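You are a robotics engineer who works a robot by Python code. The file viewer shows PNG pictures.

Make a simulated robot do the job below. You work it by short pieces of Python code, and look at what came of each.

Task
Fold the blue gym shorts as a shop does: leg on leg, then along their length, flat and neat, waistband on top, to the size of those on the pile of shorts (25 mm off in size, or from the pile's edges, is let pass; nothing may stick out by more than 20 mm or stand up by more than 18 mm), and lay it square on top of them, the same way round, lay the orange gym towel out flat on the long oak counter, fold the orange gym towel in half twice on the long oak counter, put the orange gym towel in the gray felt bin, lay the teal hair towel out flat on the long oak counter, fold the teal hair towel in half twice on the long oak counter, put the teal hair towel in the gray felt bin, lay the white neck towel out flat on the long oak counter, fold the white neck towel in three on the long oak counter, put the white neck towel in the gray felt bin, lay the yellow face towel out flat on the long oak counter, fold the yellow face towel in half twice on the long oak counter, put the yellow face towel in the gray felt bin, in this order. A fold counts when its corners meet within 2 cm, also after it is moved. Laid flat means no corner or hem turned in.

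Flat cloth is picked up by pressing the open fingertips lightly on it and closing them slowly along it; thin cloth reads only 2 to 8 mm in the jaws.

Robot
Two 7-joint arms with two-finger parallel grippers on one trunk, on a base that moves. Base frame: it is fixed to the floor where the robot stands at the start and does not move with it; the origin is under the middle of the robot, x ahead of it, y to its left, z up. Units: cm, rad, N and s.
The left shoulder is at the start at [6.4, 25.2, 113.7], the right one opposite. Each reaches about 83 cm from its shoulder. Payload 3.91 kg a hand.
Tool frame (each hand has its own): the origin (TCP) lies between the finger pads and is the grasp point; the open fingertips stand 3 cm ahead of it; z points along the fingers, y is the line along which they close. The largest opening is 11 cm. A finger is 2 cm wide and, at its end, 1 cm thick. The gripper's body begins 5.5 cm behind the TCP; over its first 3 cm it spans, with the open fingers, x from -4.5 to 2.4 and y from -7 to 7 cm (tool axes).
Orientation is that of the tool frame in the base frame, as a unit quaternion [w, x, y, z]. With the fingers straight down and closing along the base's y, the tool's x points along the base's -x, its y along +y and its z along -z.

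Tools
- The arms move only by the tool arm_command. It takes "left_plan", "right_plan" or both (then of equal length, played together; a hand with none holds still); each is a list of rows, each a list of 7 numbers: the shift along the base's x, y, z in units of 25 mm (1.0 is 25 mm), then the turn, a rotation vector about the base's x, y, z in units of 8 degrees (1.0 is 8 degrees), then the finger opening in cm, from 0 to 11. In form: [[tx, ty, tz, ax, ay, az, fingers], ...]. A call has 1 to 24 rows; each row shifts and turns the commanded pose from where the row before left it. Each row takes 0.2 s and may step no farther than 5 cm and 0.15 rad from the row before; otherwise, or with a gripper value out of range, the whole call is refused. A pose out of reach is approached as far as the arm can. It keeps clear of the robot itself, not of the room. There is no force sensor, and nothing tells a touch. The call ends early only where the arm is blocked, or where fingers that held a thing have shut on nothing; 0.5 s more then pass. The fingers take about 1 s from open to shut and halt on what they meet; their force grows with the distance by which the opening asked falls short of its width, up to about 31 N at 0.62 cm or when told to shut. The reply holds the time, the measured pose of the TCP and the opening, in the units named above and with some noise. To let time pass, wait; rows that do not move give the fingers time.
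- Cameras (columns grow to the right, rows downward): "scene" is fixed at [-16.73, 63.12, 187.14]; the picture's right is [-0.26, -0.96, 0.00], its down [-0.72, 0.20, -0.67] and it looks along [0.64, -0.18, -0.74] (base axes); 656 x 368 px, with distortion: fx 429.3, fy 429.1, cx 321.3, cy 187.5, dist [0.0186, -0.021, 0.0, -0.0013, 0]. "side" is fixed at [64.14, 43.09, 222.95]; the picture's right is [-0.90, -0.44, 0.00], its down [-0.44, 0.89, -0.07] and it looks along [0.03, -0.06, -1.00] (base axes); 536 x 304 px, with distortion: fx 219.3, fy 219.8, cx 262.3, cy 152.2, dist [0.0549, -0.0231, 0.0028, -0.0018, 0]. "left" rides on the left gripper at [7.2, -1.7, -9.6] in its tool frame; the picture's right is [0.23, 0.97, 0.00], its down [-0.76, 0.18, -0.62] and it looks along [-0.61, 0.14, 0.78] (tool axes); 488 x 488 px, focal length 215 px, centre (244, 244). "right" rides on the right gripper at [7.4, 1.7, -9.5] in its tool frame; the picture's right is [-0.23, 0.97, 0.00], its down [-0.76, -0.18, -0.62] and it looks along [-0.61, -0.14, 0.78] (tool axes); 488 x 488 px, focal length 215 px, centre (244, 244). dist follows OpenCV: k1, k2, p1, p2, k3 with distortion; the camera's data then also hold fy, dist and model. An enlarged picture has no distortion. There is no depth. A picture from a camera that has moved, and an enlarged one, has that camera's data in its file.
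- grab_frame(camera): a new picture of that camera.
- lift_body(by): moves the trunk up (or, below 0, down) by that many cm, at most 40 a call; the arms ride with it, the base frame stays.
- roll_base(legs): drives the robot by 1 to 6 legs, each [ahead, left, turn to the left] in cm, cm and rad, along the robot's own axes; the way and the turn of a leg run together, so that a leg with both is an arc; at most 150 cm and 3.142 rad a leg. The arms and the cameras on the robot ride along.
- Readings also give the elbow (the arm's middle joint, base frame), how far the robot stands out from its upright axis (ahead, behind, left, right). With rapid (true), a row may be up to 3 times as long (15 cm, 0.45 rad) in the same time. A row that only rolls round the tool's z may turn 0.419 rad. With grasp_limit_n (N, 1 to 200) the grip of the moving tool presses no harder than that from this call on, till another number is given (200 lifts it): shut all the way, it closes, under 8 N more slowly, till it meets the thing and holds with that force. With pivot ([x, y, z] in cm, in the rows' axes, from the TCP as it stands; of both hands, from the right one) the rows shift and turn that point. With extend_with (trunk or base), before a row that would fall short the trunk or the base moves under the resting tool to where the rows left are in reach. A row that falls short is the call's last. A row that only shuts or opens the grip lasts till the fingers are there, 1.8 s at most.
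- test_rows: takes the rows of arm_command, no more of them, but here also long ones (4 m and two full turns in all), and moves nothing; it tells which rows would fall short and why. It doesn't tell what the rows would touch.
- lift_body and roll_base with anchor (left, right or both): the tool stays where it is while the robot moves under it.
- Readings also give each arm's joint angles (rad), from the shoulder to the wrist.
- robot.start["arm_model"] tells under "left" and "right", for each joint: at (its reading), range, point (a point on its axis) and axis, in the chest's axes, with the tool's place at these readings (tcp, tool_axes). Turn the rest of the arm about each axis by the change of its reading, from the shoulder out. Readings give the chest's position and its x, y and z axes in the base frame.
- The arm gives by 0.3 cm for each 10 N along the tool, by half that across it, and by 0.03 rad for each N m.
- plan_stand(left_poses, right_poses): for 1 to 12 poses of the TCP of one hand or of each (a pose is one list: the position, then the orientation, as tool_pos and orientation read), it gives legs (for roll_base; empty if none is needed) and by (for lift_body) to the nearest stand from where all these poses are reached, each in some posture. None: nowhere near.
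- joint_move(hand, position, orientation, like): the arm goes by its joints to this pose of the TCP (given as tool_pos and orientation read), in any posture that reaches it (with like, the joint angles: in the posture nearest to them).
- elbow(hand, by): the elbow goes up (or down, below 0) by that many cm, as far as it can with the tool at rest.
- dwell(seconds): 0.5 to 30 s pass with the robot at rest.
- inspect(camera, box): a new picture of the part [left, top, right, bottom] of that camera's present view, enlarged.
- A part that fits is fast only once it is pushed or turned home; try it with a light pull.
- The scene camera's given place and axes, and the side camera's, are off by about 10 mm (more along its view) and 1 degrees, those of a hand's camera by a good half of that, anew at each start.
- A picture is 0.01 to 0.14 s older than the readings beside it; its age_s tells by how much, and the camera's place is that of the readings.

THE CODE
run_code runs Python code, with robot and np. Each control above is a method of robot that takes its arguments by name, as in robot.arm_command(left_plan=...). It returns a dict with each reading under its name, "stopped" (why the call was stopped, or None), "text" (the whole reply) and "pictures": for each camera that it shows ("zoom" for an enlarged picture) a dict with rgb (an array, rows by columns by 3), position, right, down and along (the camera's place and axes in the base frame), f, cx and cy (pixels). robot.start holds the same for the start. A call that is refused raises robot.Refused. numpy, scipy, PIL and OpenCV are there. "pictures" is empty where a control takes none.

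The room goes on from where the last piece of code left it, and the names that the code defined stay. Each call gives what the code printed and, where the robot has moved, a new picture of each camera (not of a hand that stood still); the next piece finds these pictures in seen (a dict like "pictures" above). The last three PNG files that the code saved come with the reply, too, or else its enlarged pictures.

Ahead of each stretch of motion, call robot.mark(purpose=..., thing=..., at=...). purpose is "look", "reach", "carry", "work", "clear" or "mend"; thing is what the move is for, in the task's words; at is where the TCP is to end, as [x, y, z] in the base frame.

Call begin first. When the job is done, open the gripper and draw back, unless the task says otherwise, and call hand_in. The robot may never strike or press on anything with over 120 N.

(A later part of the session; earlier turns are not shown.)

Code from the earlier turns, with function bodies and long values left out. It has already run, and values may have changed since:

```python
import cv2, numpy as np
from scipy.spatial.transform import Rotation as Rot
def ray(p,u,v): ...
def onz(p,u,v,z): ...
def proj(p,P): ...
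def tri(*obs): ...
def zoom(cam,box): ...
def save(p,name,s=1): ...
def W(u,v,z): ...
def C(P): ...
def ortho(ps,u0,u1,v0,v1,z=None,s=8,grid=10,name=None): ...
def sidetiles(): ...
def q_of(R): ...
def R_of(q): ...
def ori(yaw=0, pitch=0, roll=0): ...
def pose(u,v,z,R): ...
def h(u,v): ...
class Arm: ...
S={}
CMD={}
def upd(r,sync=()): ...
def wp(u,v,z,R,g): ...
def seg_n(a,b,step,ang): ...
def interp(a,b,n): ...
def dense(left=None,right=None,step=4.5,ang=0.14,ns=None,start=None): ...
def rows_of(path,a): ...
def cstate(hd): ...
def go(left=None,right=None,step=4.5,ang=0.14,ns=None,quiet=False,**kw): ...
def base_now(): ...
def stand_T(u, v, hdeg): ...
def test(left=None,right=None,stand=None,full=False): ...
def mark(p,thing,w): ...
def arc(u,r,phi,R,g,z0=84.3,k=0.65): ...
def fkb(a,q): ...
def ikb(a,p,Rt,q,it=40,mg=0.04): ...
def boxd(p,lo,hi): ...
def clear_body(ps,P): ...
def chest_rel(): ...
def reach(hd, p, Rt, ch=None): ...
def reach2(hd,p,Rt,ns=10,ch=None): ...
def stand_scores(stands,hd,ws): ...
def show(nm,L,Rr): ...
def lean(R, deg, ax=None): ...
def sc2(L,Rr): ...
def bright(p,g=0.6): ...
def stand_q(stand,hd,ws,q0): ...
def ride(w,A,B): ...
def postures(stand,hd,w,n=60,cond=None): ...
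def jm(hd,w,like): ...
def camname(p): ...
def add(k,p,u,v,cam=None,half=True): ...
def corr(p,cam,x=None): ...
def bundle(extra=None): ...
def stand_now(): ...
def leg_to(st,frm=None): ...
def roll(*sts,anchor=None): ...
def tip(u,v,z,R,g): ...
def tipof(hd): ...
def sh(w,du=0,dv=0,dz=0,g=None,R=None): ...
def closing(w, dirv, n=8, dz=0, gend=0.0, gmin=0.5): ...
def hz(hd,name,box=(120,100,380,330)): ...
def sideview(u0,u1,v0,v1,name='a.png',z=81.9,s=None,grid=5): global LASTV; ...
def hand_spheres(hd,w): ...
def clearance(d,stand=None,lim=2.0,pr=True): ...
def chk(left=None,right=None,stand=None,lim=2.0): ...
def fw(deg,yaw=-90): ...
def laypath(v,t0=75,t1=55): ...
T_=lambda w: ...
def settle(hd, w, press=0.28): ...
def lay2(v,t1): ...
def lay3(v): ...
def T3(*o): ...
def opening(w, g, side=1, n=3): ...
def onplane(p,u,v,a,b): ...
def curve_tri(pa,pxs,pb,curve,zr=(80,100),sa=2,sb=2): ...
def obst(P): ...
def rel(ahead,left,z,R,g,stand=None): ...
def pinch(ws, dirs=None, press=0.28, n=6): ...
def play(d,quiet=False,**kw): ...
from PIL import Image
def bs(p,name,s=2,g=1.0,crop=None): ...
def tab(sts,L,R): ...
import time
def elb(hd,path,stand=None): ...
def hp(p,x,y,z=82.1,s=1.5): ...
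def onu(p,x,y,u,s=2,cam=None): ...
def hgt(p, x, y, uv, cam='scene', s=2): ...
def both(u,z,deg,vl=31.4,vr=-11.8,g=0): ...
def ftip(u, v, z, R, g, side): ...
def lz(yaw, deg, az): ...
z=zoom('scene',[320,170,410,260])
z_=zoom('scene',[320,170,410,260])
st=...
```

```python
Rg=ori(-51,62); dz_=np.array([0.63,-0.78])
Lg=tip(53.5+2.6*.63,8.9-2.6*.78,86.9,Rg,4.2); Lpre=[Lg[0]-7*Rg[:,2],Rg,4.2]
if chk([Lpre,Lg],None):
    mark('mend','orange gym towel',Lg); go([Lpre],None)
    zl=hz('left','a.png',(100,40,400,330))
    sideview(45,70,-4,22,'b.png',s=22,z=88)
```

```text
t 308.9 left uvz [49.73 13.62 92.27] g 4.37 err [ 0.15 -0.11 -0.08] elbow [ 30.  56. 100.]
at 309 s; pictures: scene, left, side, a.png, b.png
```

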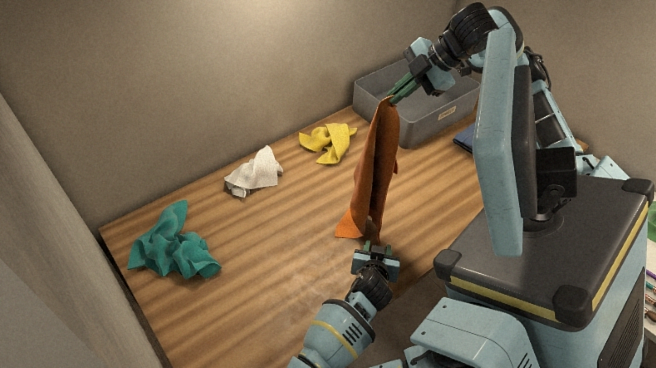

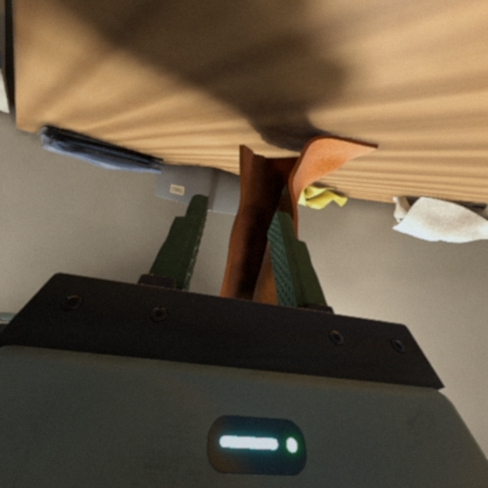

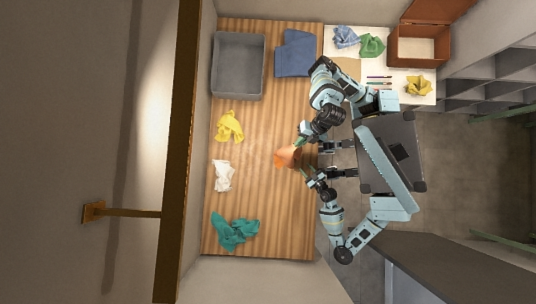

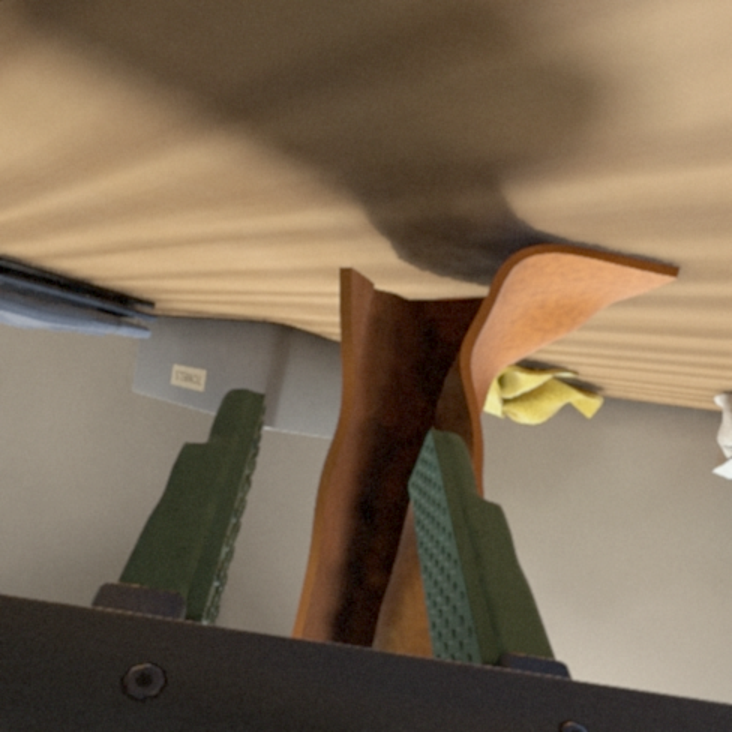

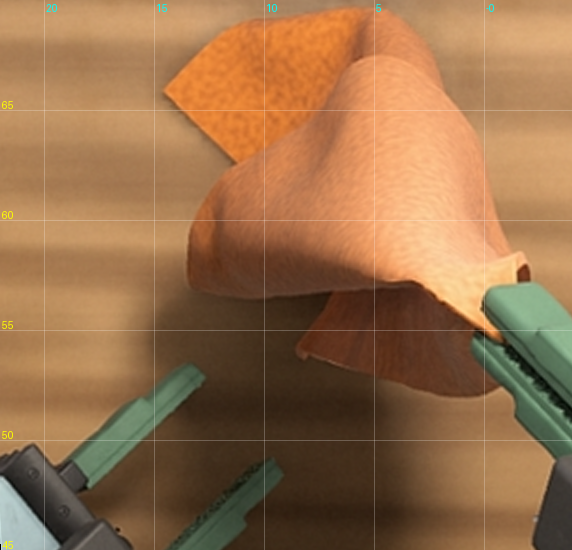

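```python
Lg=tip(55.1,6.2,86.7,Rg,4.2)
go([Lg],None,step=2.5)
zl=hz('left','a.png',(100,60,400,330))
go([sh(Lg,g=2),sh(Lg,g=0)],None)
zl=hz('left','b.png',(100,60,400,330))
sideview(45,70,-4,22,'c.png',s=22,z=88)
```

```text
t 310.1 left uvz [53.59  8.18 88.75] g 4.37 err [ 0.16 -0.08 -0.11] elbow [34. 51. 97.]
t 311.1 left uvz [53.59  8.18 88.74] g 0.31 err [ 0.16 -0.08 -0.12] elbow [34. 51. 97.]
at 311 s; pictures: scene, left, side, a.png, b.png, c.png
```

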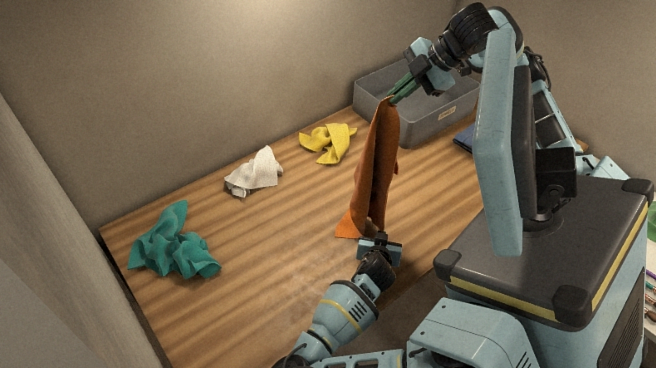

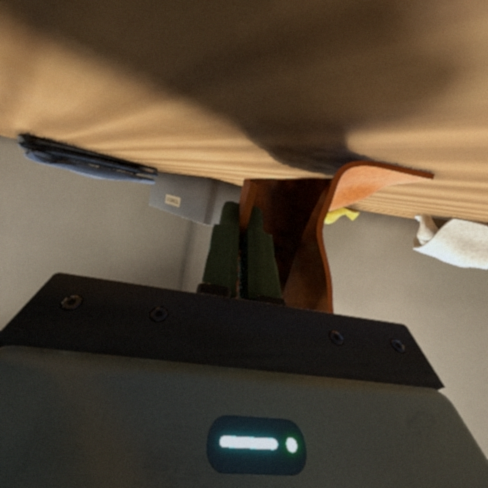

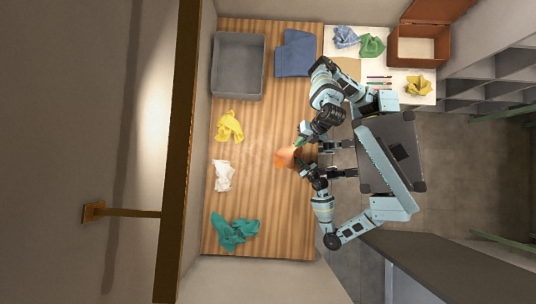

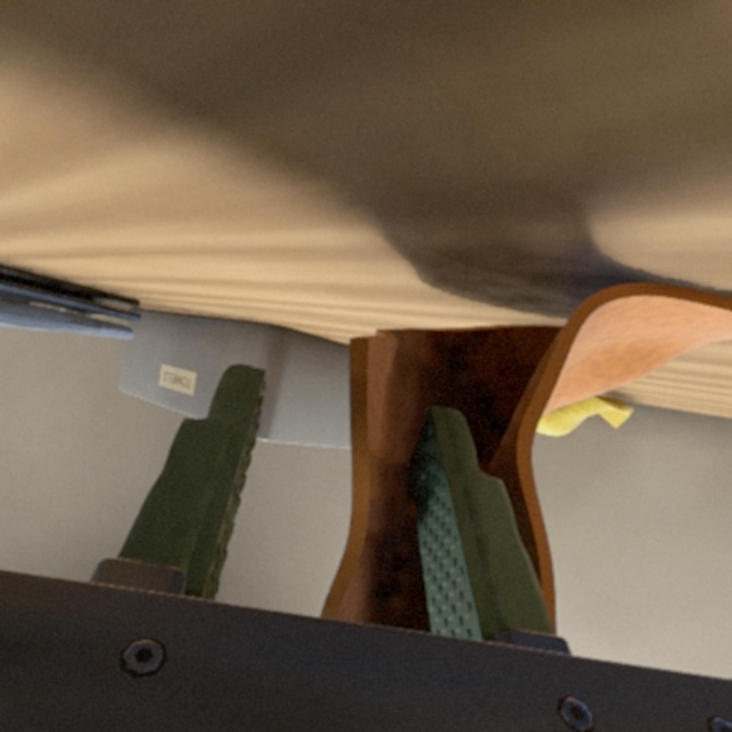

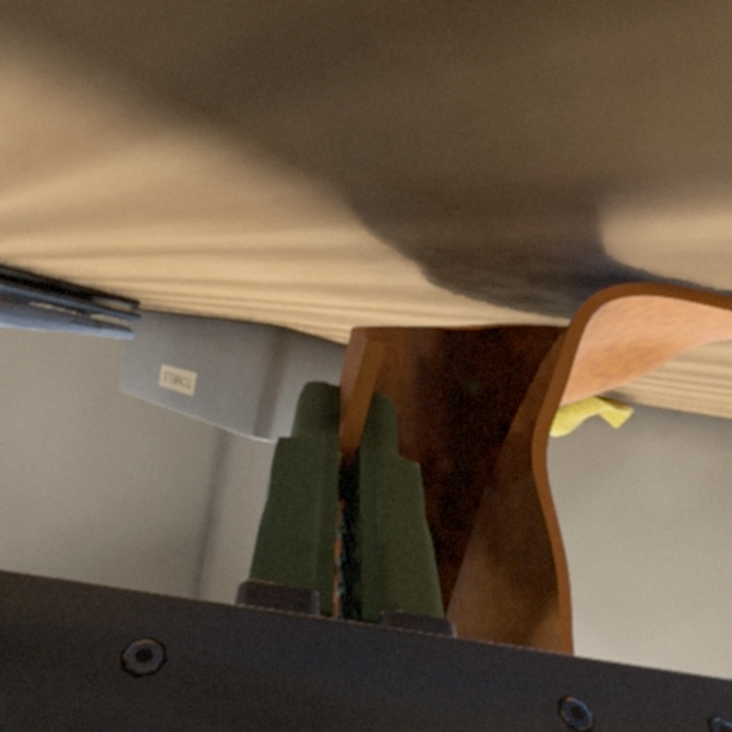

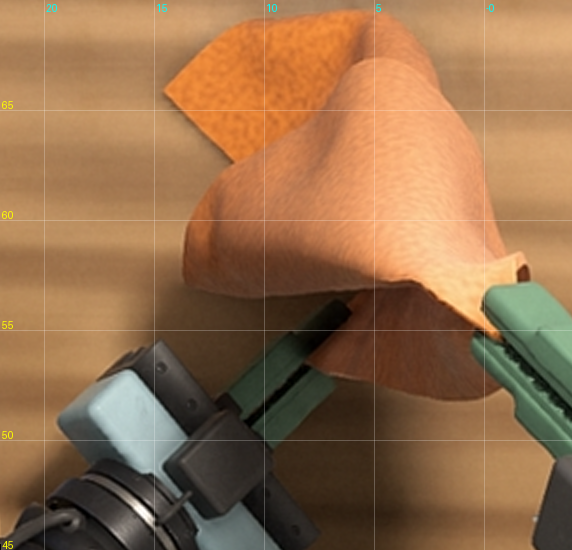

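```python
def LO(t,out=15): return lean(ori(-90,-out),t)
Rm=Rot.from_matrix(np.stack([CMD['left'][1],LO(22)]))
from scipy.spatial.transform import Slerp
sl=Slerp([0,1],Rm)
L1=[tip(57,13,95,sl(.3).as_matrix(),0),tip(62,21,106,sl(.7).as_matrix(),0),tip(70,24,115,LO(22),0)]
R1=[tip(62,-2,126,lz(88,33,40),0),tip(65,-12,120,lz(90,25,20),0),tip(71,-18,115,fw(20,90),0)]
print([round(float(np.linalg.norm(a[0]+3*a[1][:,2]-b[0]-3*b[1][:,2])),1) for a,b in zip(L1,R1)])
print(test(L1+[tip(52,24,82.8,LO(45),0)],R1+[tip(54,-18,82,fw(0,90),0)]))
if chk(L1,R1):
    go(L1,R1,step=3.5)
    robot.dwell(seconds=0.6)
    z=zoom('scene',[230,80,480,290]); bs(z,'a.png',1.7,1.4)
    zl=hz('left','b.png',(60,40,420,330)); zr=hz('right','c.png',(60,40,420,330))
```

```text
[34.6, 36.0, 42.0]
every row is in reach
t 315.5 left uvz [ 69.07  23.2  117.79] g 0.31 err [ 0.15 -0.03 -0.1 ] elbow [ 43.  41. 128.]
t 315.5 right uvz [ 69.87 -17.91 117.63] g 0.41 err [-0.11  0.09 -0.19] elbow [ 48. -41. 122.]
at 317 s; pictures: scene, right, left, side, a.png, b.png, c.png
```

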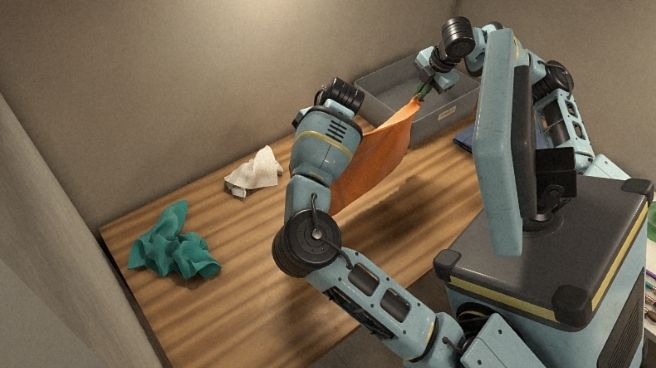

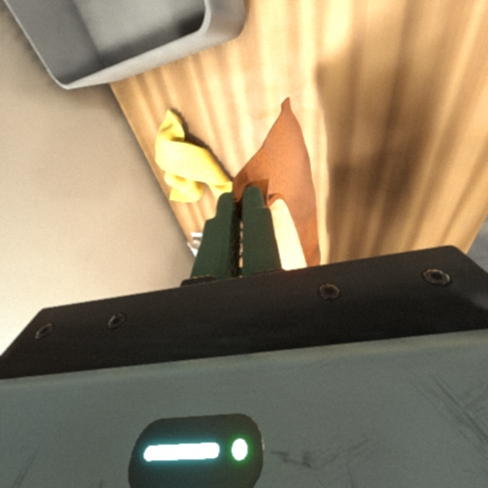

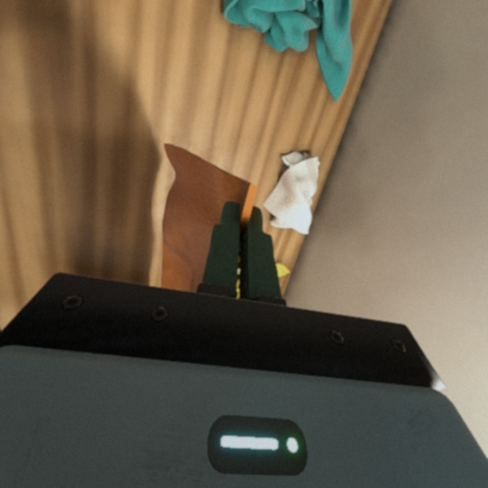

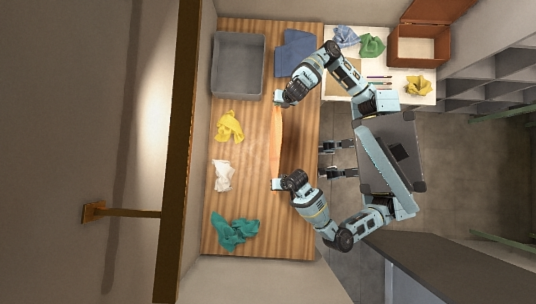

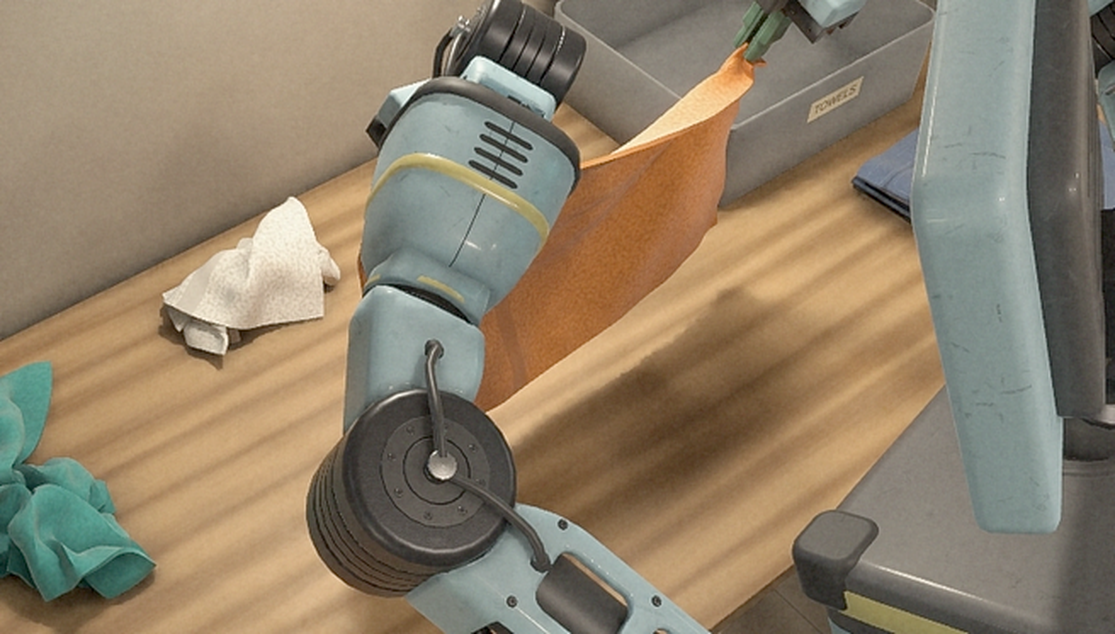

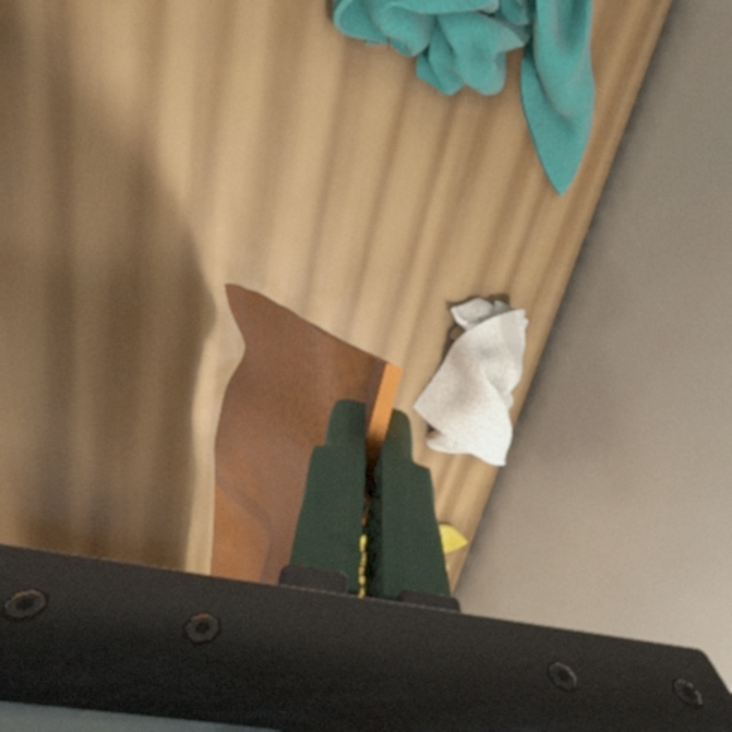

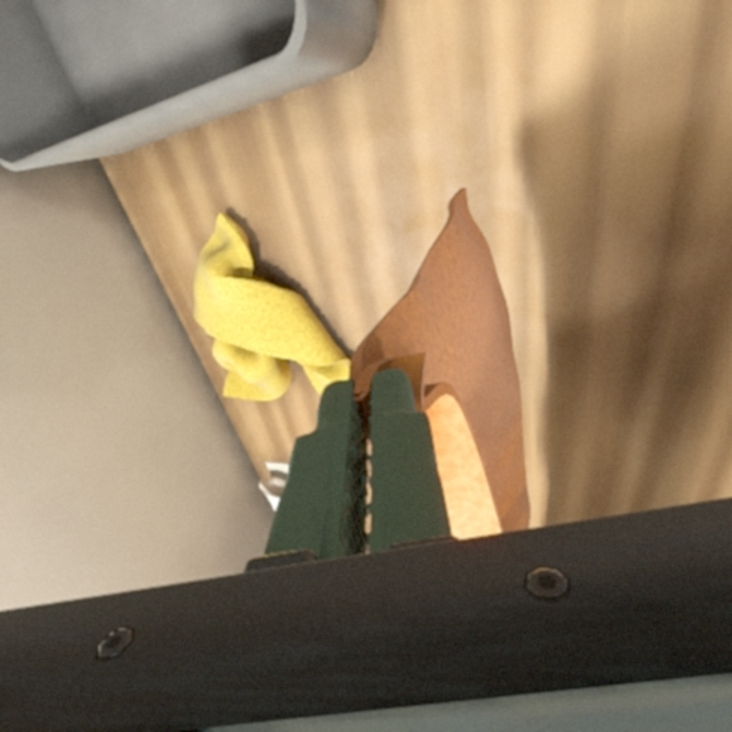

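```python
vl,vr=24.5,-18.5
L1=[tip(78,vl,113.5,LO(30),0),tip(75,vl,109,LO(33),0),tip(57,vl,89,LO(43),0),tip(52.5,vl,84.5,LO(45),0),tip(52,vl,82.8,LO(45),0)]
R1=[tip(80,vr,112.5,fw(25,90),0),tip(77.5,vr,108,fw(22,90),0),tip(60,vr,88.5,fw(10,90),0),tip(55.3,vr,84,fw(2,90),0),tip(54.8,vr,82.0,fw(0,90),0)]
if chk(L1,R1):
    go(L1,R1,step=[2.5,2.5,2.5,2.5,1.0])
    sideview(42,88,-28,34,'a.png')
    zl=hz('left','b.png',(100,80,400,330)); zr=hz('right','c.png',(100,80,400,330))
```

```text
t 323.1 left uvz [50.04 23.73 84.85] g 0.31 err [ 0.09  0.01 -0.15] elbow [ 43.  47. 109.]
t 323.1 right uvz [ 54.7  -18.46  85.23] g 0.41 err [-0.1   0.04  0.23] elbow [ 43. -47. 109.]
at 323 s; pictures: scene, right, left, side, a.png, b.png, c.png
```

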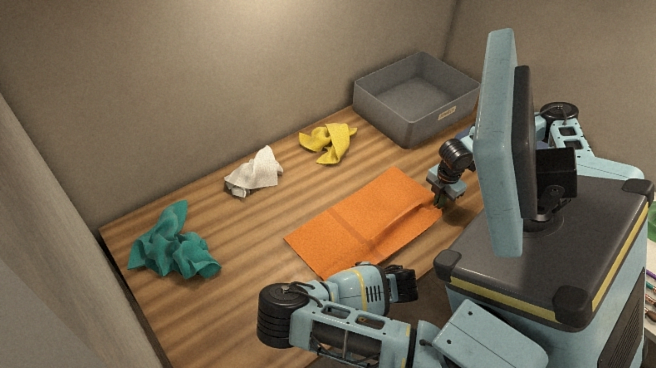

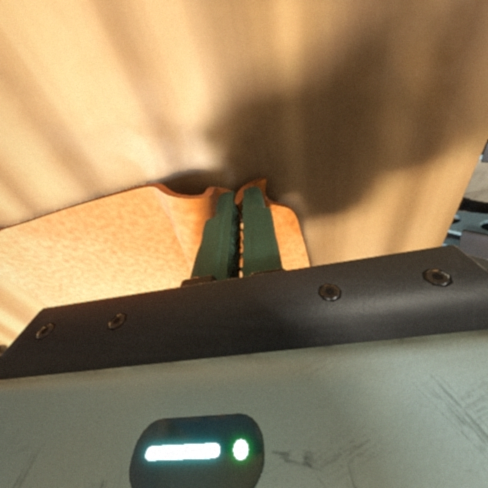

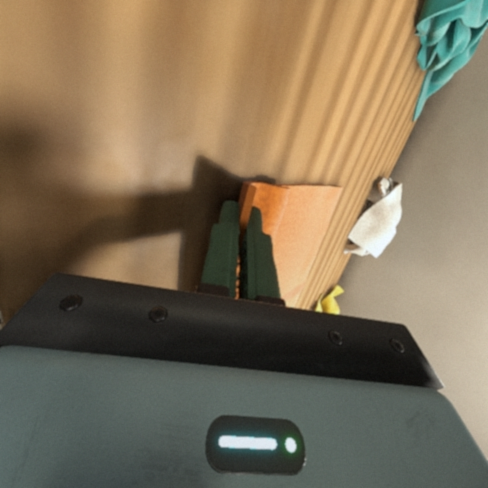

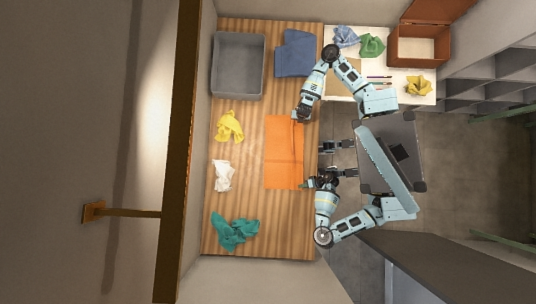

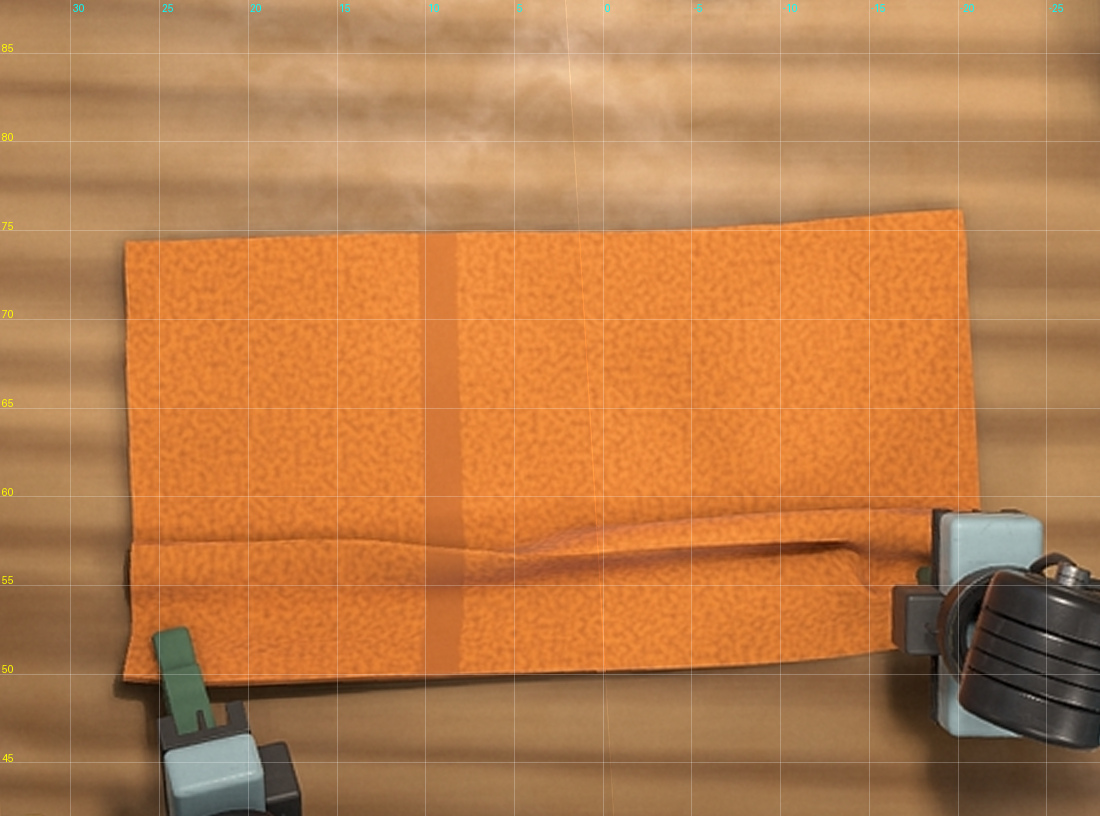

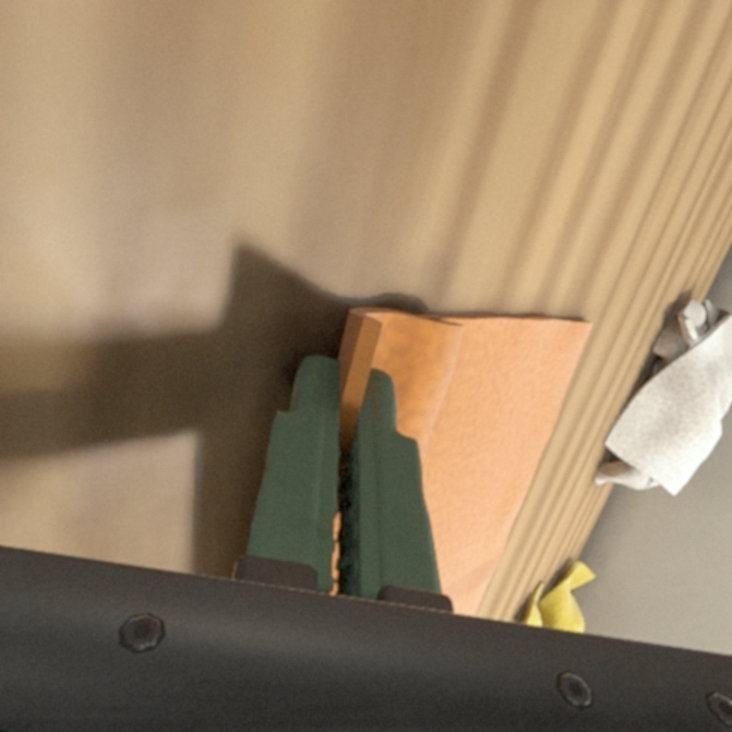

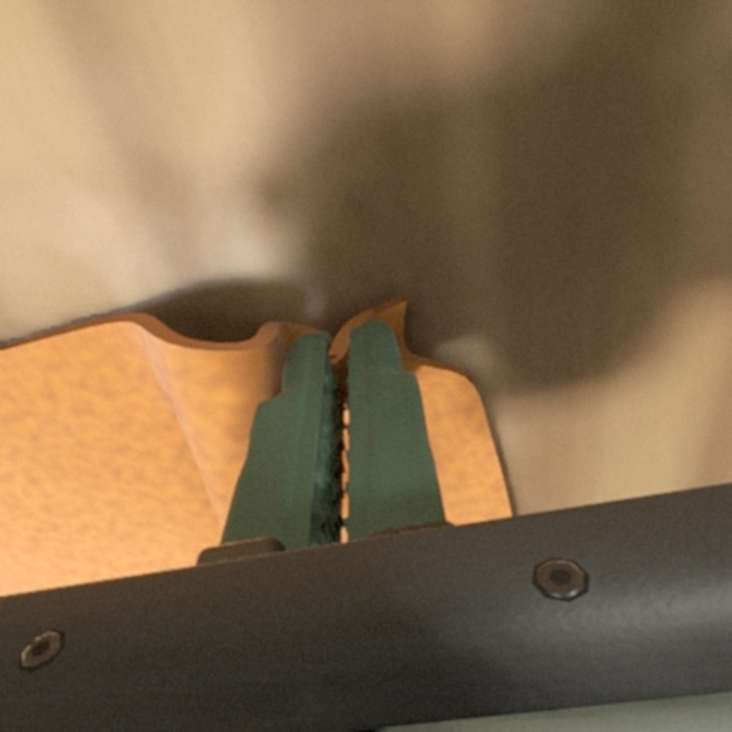

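```python
L1=[tip(47.2,vl,82.8,LO(36),0)]
R1=[tip(54,vr,82.6,fw(0,90),0),tip(50.9,vr-.3,82.6,fw(0,90),0),tip(50.7,vr-.3,82.0,fw(0,90),0)]
L1=[tip(51,vl,82.8,LO(43),0),tip(47.4,vl,82.8,LO(36),0),tip(47.2,vl,82.6,LO(36),0)]
if chk(L1,R1):
    go(L1,R1,step=1.2)
    sideview(40,84,-28,34,'a.png')
    zr=hz('right','c.png',(100,80,400,330))
```

```text
t 324.6 left uvz [45.64 23.72 85.01] g 0.31 err [ 0.14 -0.01 -0.11] elbow [ 43.  47. 109.]
t 324.6 right uvz [ 50.68 -18.76  85.24] g 0.41 err [-0.02  0.04  0.24] elbow [ 42. -48. 109.]
at 325 s; pictures: scene, right, left, side, a.png, c.png
```

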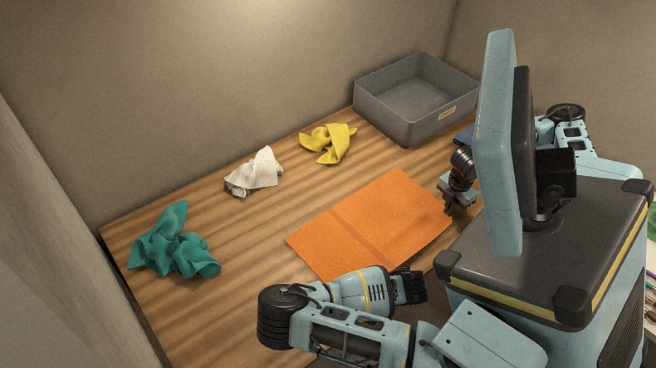

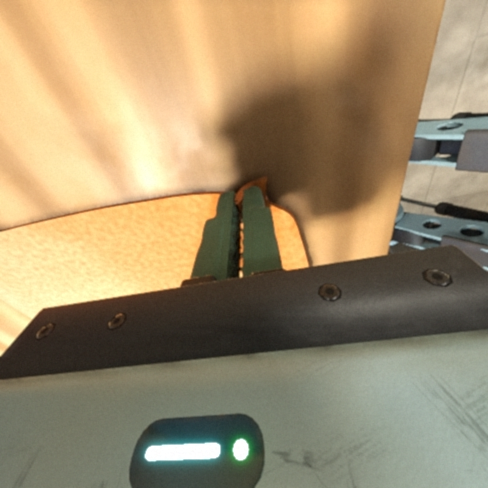

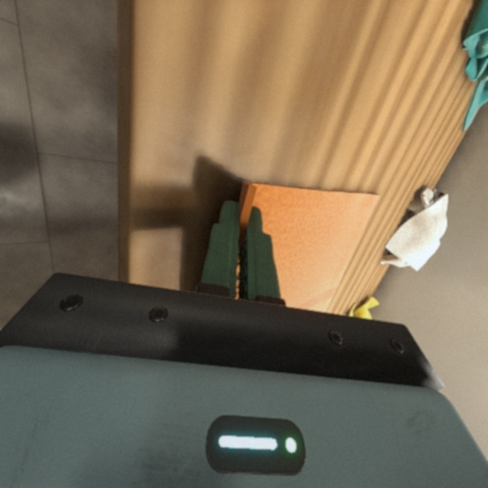

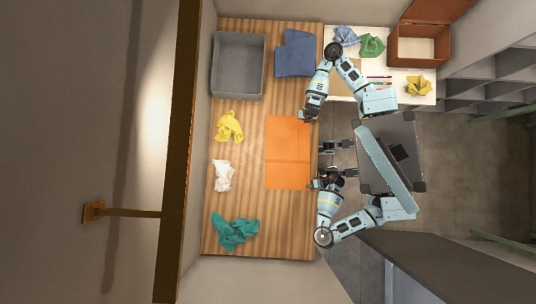

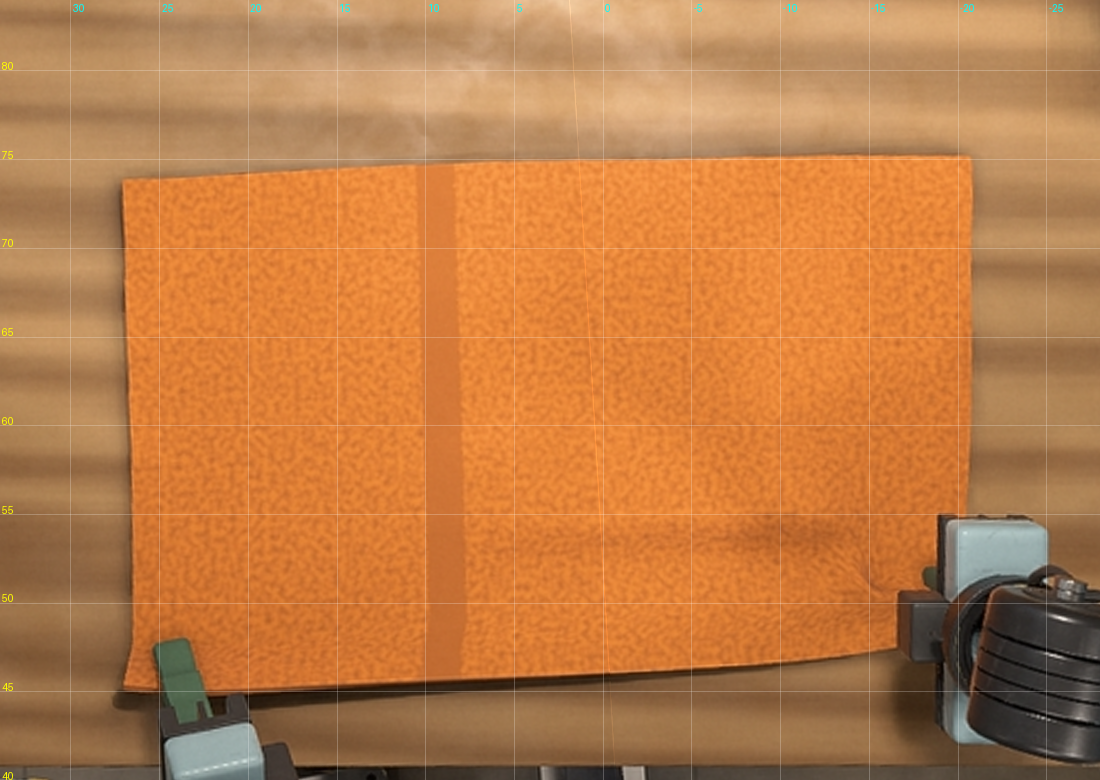

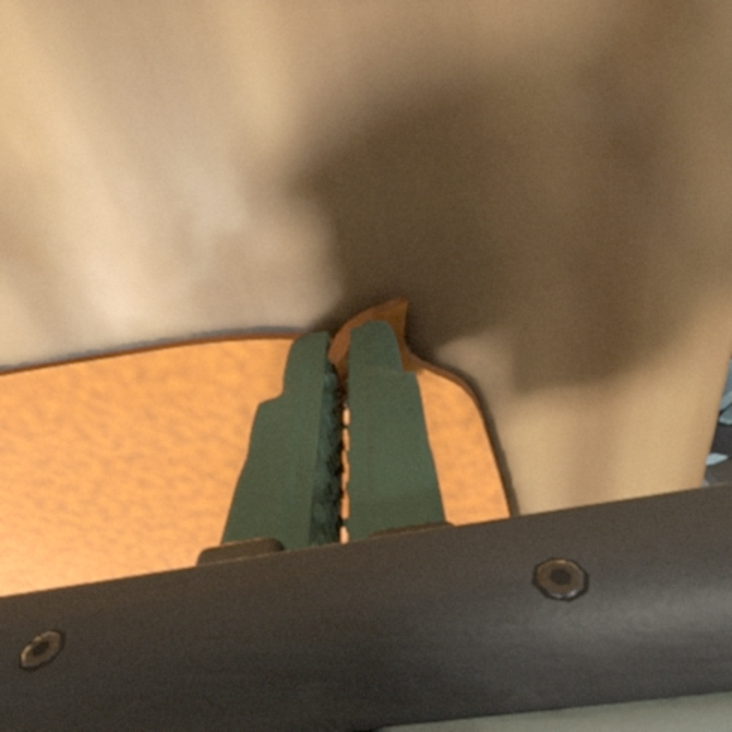

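```python
wl=CMD['left']; wr=sh(CMD['right'],dz=0.04)
ol=opening(wl,3.2,side=-1,n=5); orr=opening(wr,4.6,side=-1,n=5)
L1=ol+[ftip(43.8,24.5,82.7,LO(27),3.4,-1),tip(45,26,88,LO(15,8),4.5),tip(58.5,27.5,93,ori(-88,0),6.4)]
R1=orr+[sh(orr[-1],dz=1.5),sh(orr[-1],dz=6),tip(60,-21.5,93,ori(92,0),6.4)]
if chk(L1,R1):
    mark('clear','orange gym towel',L1[-1]); go(L1,R1,step=[2]*5+[2,4,4.5])
    robot.dwell(seconds=1.0)
    sideview(40,84,-28,34,'a.png')
    zl=corr(zoom('left',(20,60,468,330)),'left'); zr=corr(zoom('right',(20,60,468,330)),'right')
    a=ortho([zl],41,80,14,32,z=82.1,s=20,grid=5,name='b.png'); b=ortho([zr],41,80,-26,-8,z=82.1,s=20,grid=5,name='c.png')
    Image.fromarray(np.hstack([np.array(Image.open('b.png')),np.array(Image.open('c.png'))])).save('b.png')
    z=zoom('scene',[270,150,470,300]); bs(z,'c.png',1.5,1.2)
```

```text
REACH left hand would fall short: row 7 (row 7: joint 4 at its end (1 is at the shoulder); short by 4.5 cm and 0.209 rad; another posture of the arm reaches the last pose; with
at 325 s; pictures: scene, side
```

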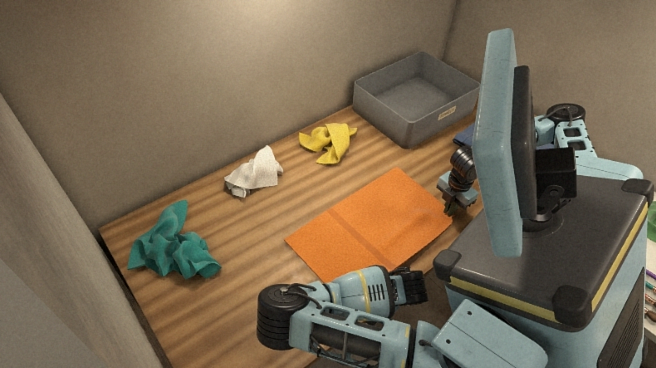

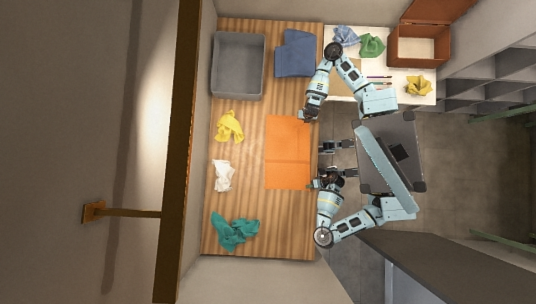

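```python
L1=ol+[ftip(43.8,24.5,82.7,LO(22),3.4,-1),tip(47,26,87,LO(0,8),4.5),tip(58.5,27.5,93,ori(-88,0),6.4)]
def ends(u0,u1,vl,vr,name='b.png',z=82.1):
    zl=corr(zoom('left',(0,40,488,330)),'left'); zr=corr(zoom('right',(0,40,488,330)),'right')
    ortho([zl],u0,u1,vl-12,vl+6,z=z,s=20,grid=5,name='t1.png'); ortho([zr],u0,u1,vr-6,vr+12,z=z,s=20,grid=5,name='t2.png')
    im=np.hstack([np.array(Image.open('t1.png')),np.array(Image.open('t2.png'))]); import os; os.remove('t1.png'); os.remove('t2.png')
    Image.fromarray(im).save(name)
if chk(L1,R1):
    mark('clear','orange gym towel',L1[-1]); go(L1,R1,step=[2]*5+[2,4,4.5])
    robot.dwell(seconds=1.0)
    ends(41,80,26,-20)
    sideview(40,84,-28,34,'a.png')
    z=zoom('scene',[270,150,470,300]); bs(z,'c.png',1.5,1.2)
```

```text
t 328.3 left uvz [58.63 27.46 95.81] g 6.37 err [ 0.13 -0.04 -0.19] elbow [ 40.  52. 116.]
t 328.3 right uvz [ 59.87 -21.53  95.71] g 6.41 err [-0.13 -0.03 -0.29] elbow [ 43. -47. 113.]
at 329 s; pictures: scene, right, left, side, b.png, a.png, c.png
```

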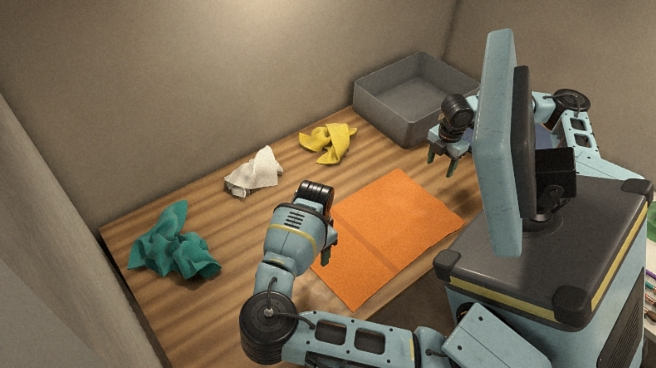

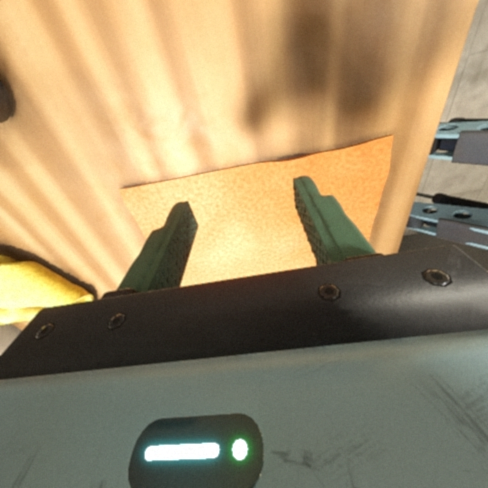

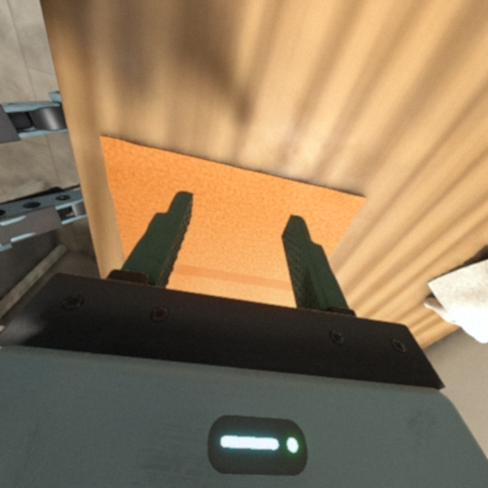

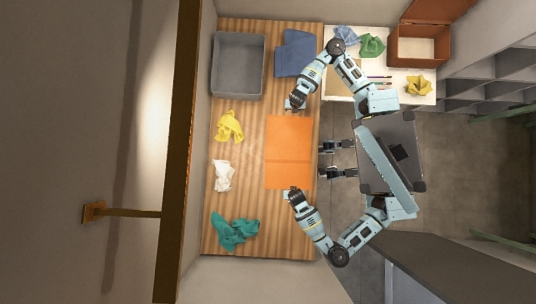

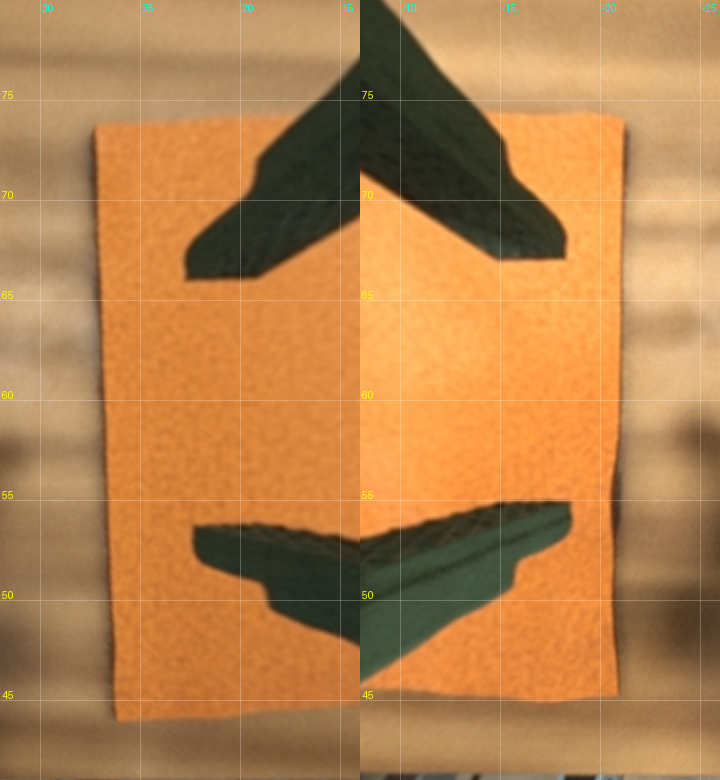

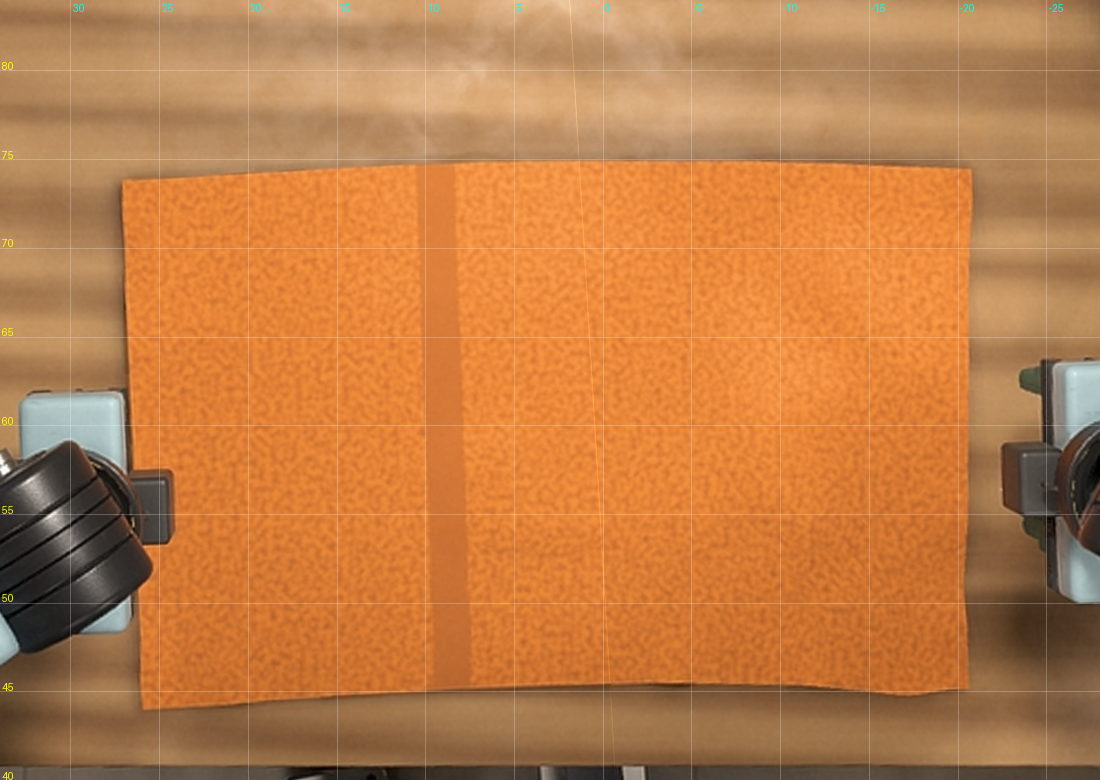

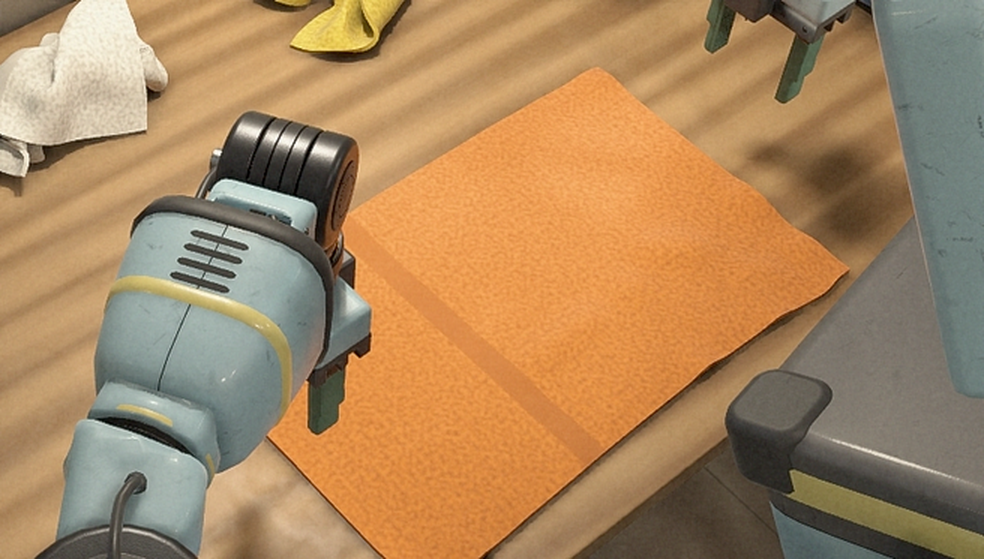

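```python
RL=ori(-88.5,0); RR=ori(90.5,0)
L1=[tip(58.9,24.2,84,RL,6.4),tip(58.9,24.2,81.7,RL,6.4)]
R1=[tip(59.8,-18.2,84,RR,6.4),tip(59.8,-18.2,81.8,RR,6.4)]
if chk(L1,R1):
    mark('reach','orange gym towel',L1[-1]); go(L1,R1,step=[4.5,1.2])
    ends(41,80,26,-20)
```

```text
t 331.0 left uvz [59.06 24.16 84.9 ] g 6.37 err [ 0.16 -0.04  0.2 ] elbow [ 42.  49. 111.]
t 331.0 right uvz [ 59.61 -18.21  85.02] g 6.40 err [-0.19 -0.01  0.22] elbow [ 45. -45. 109.]
at 331 s; pictures: scene, right, left, side, b.png
```

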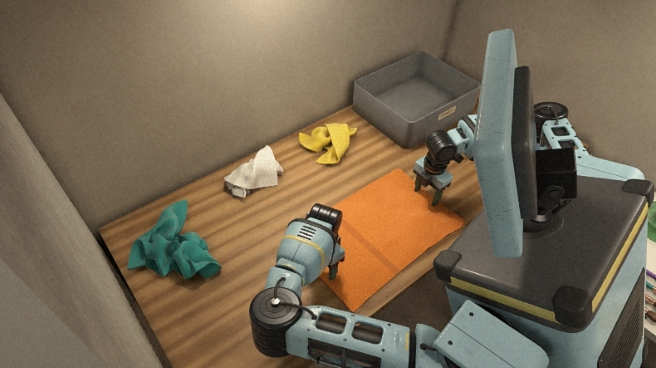

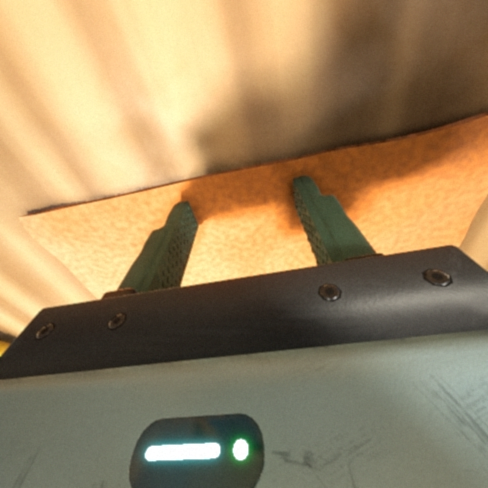

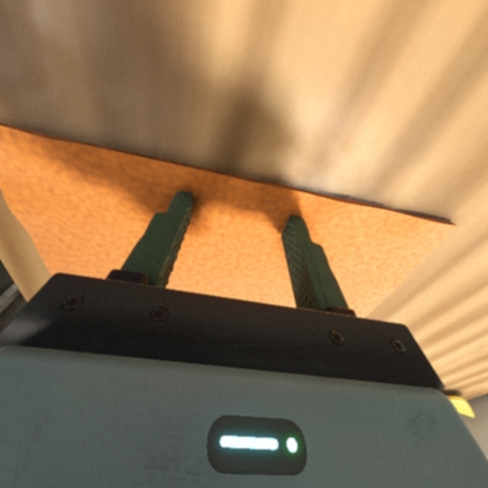

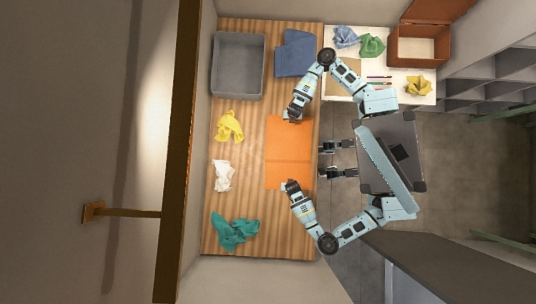

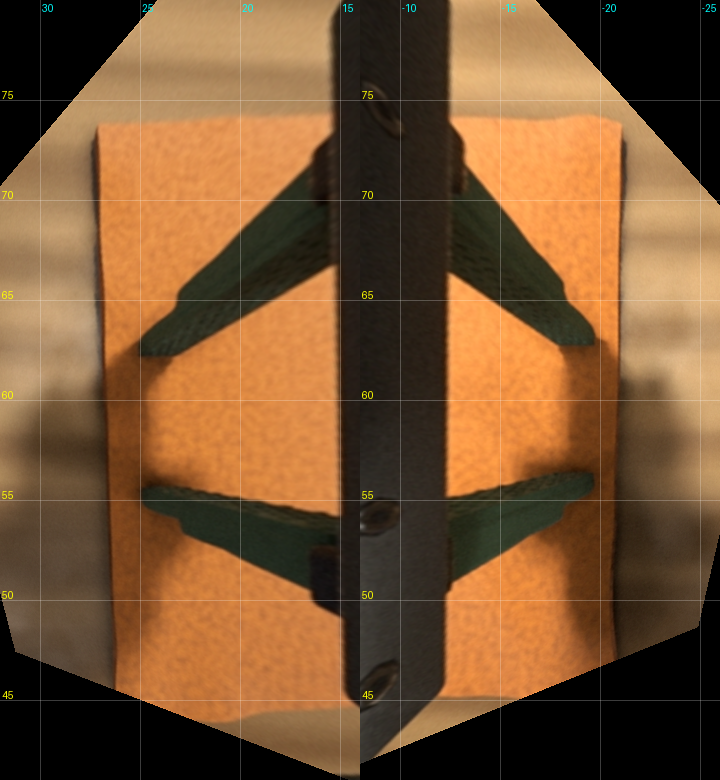

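```python
vl,vr=24.5,-18.4
mark('work','orange gym towel',both(61,83.2,52,vl,vr)[0])
pinch({'left':CMD['left'],'right':CMD['right']})
if min(S['left_gripper_width'],S['right_gripper_width'])>0.3:
    P=[(tip(59.2,24.35,88,RL,0),tip(59.8,-18.3,88,RR,0)),both(64,97,15,vl,vr),both(75,99,40,vl,vr)]
    Q=[both(75,95.8,48,vl,vr),both(69,91,52,vl,vr),both(63,85,52,vl,vr),both(61,83.0,52,vl,vr)]
    if chk([p[0] for p in P+Q],[p[1] for p in P+Q]):
        go([p[0] for p in P],[p[1] for p in P],step=2.5)
        robot.dwell(seconds=0.8)
        go([p[0] for p in Q],[p[1] for p in Q],step=2.0)
        zl=hz('left','a.png',(60,60,420,330)); zr=hz('right','b.png',(60,60,420,330))
        sideview(52,82,-28,34,'c.png')
```

```text
t 334.3 left uvz [59.07 24.12 84.88] g 0.46 err [ 0.17 -0.08  0.26] elbow [ 42.  49. 111.] tip [59.09 24.14 81.88]
t 334.3 right uvz [ 59.64 -18.15  84.98] g 0.43 err [-0.16  0.05  0.24] elbow [ 45. -45. 109.] tip [ 59.64 -18.14  81.98]
CLOSE {('left', 'counter'): (1.7, 'body', 22), ('right', 'counter'): (1.7, 'body', 22)}
t 336.9 left uvz [ 73.24  24.4  101.09] g 0.44 err [ 0.16 -0.1  -0.21] elbow [ 42.  49. 117.]
t 336.9 right uvz [ 72.97 -18.41 101.04] g 0.42 err [-0.11 -0.01 -0.26] elbow [ 46. -45. 113.]
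t 341.4 left uvz [58.73 24.38 84.72] g 0.44 err [ 0.09 -0.12 -0.13] elbow [ 37.  53. 106.]
t 341.4 right uvz [ 58.51 -18.46  84.59] g 0.42 err [-0.13 -0.06 -0.26] elbow [ 40. -48. 105.]
at 341 s; pictures: scene, right, left, side, a.png, b.png, c.png
```

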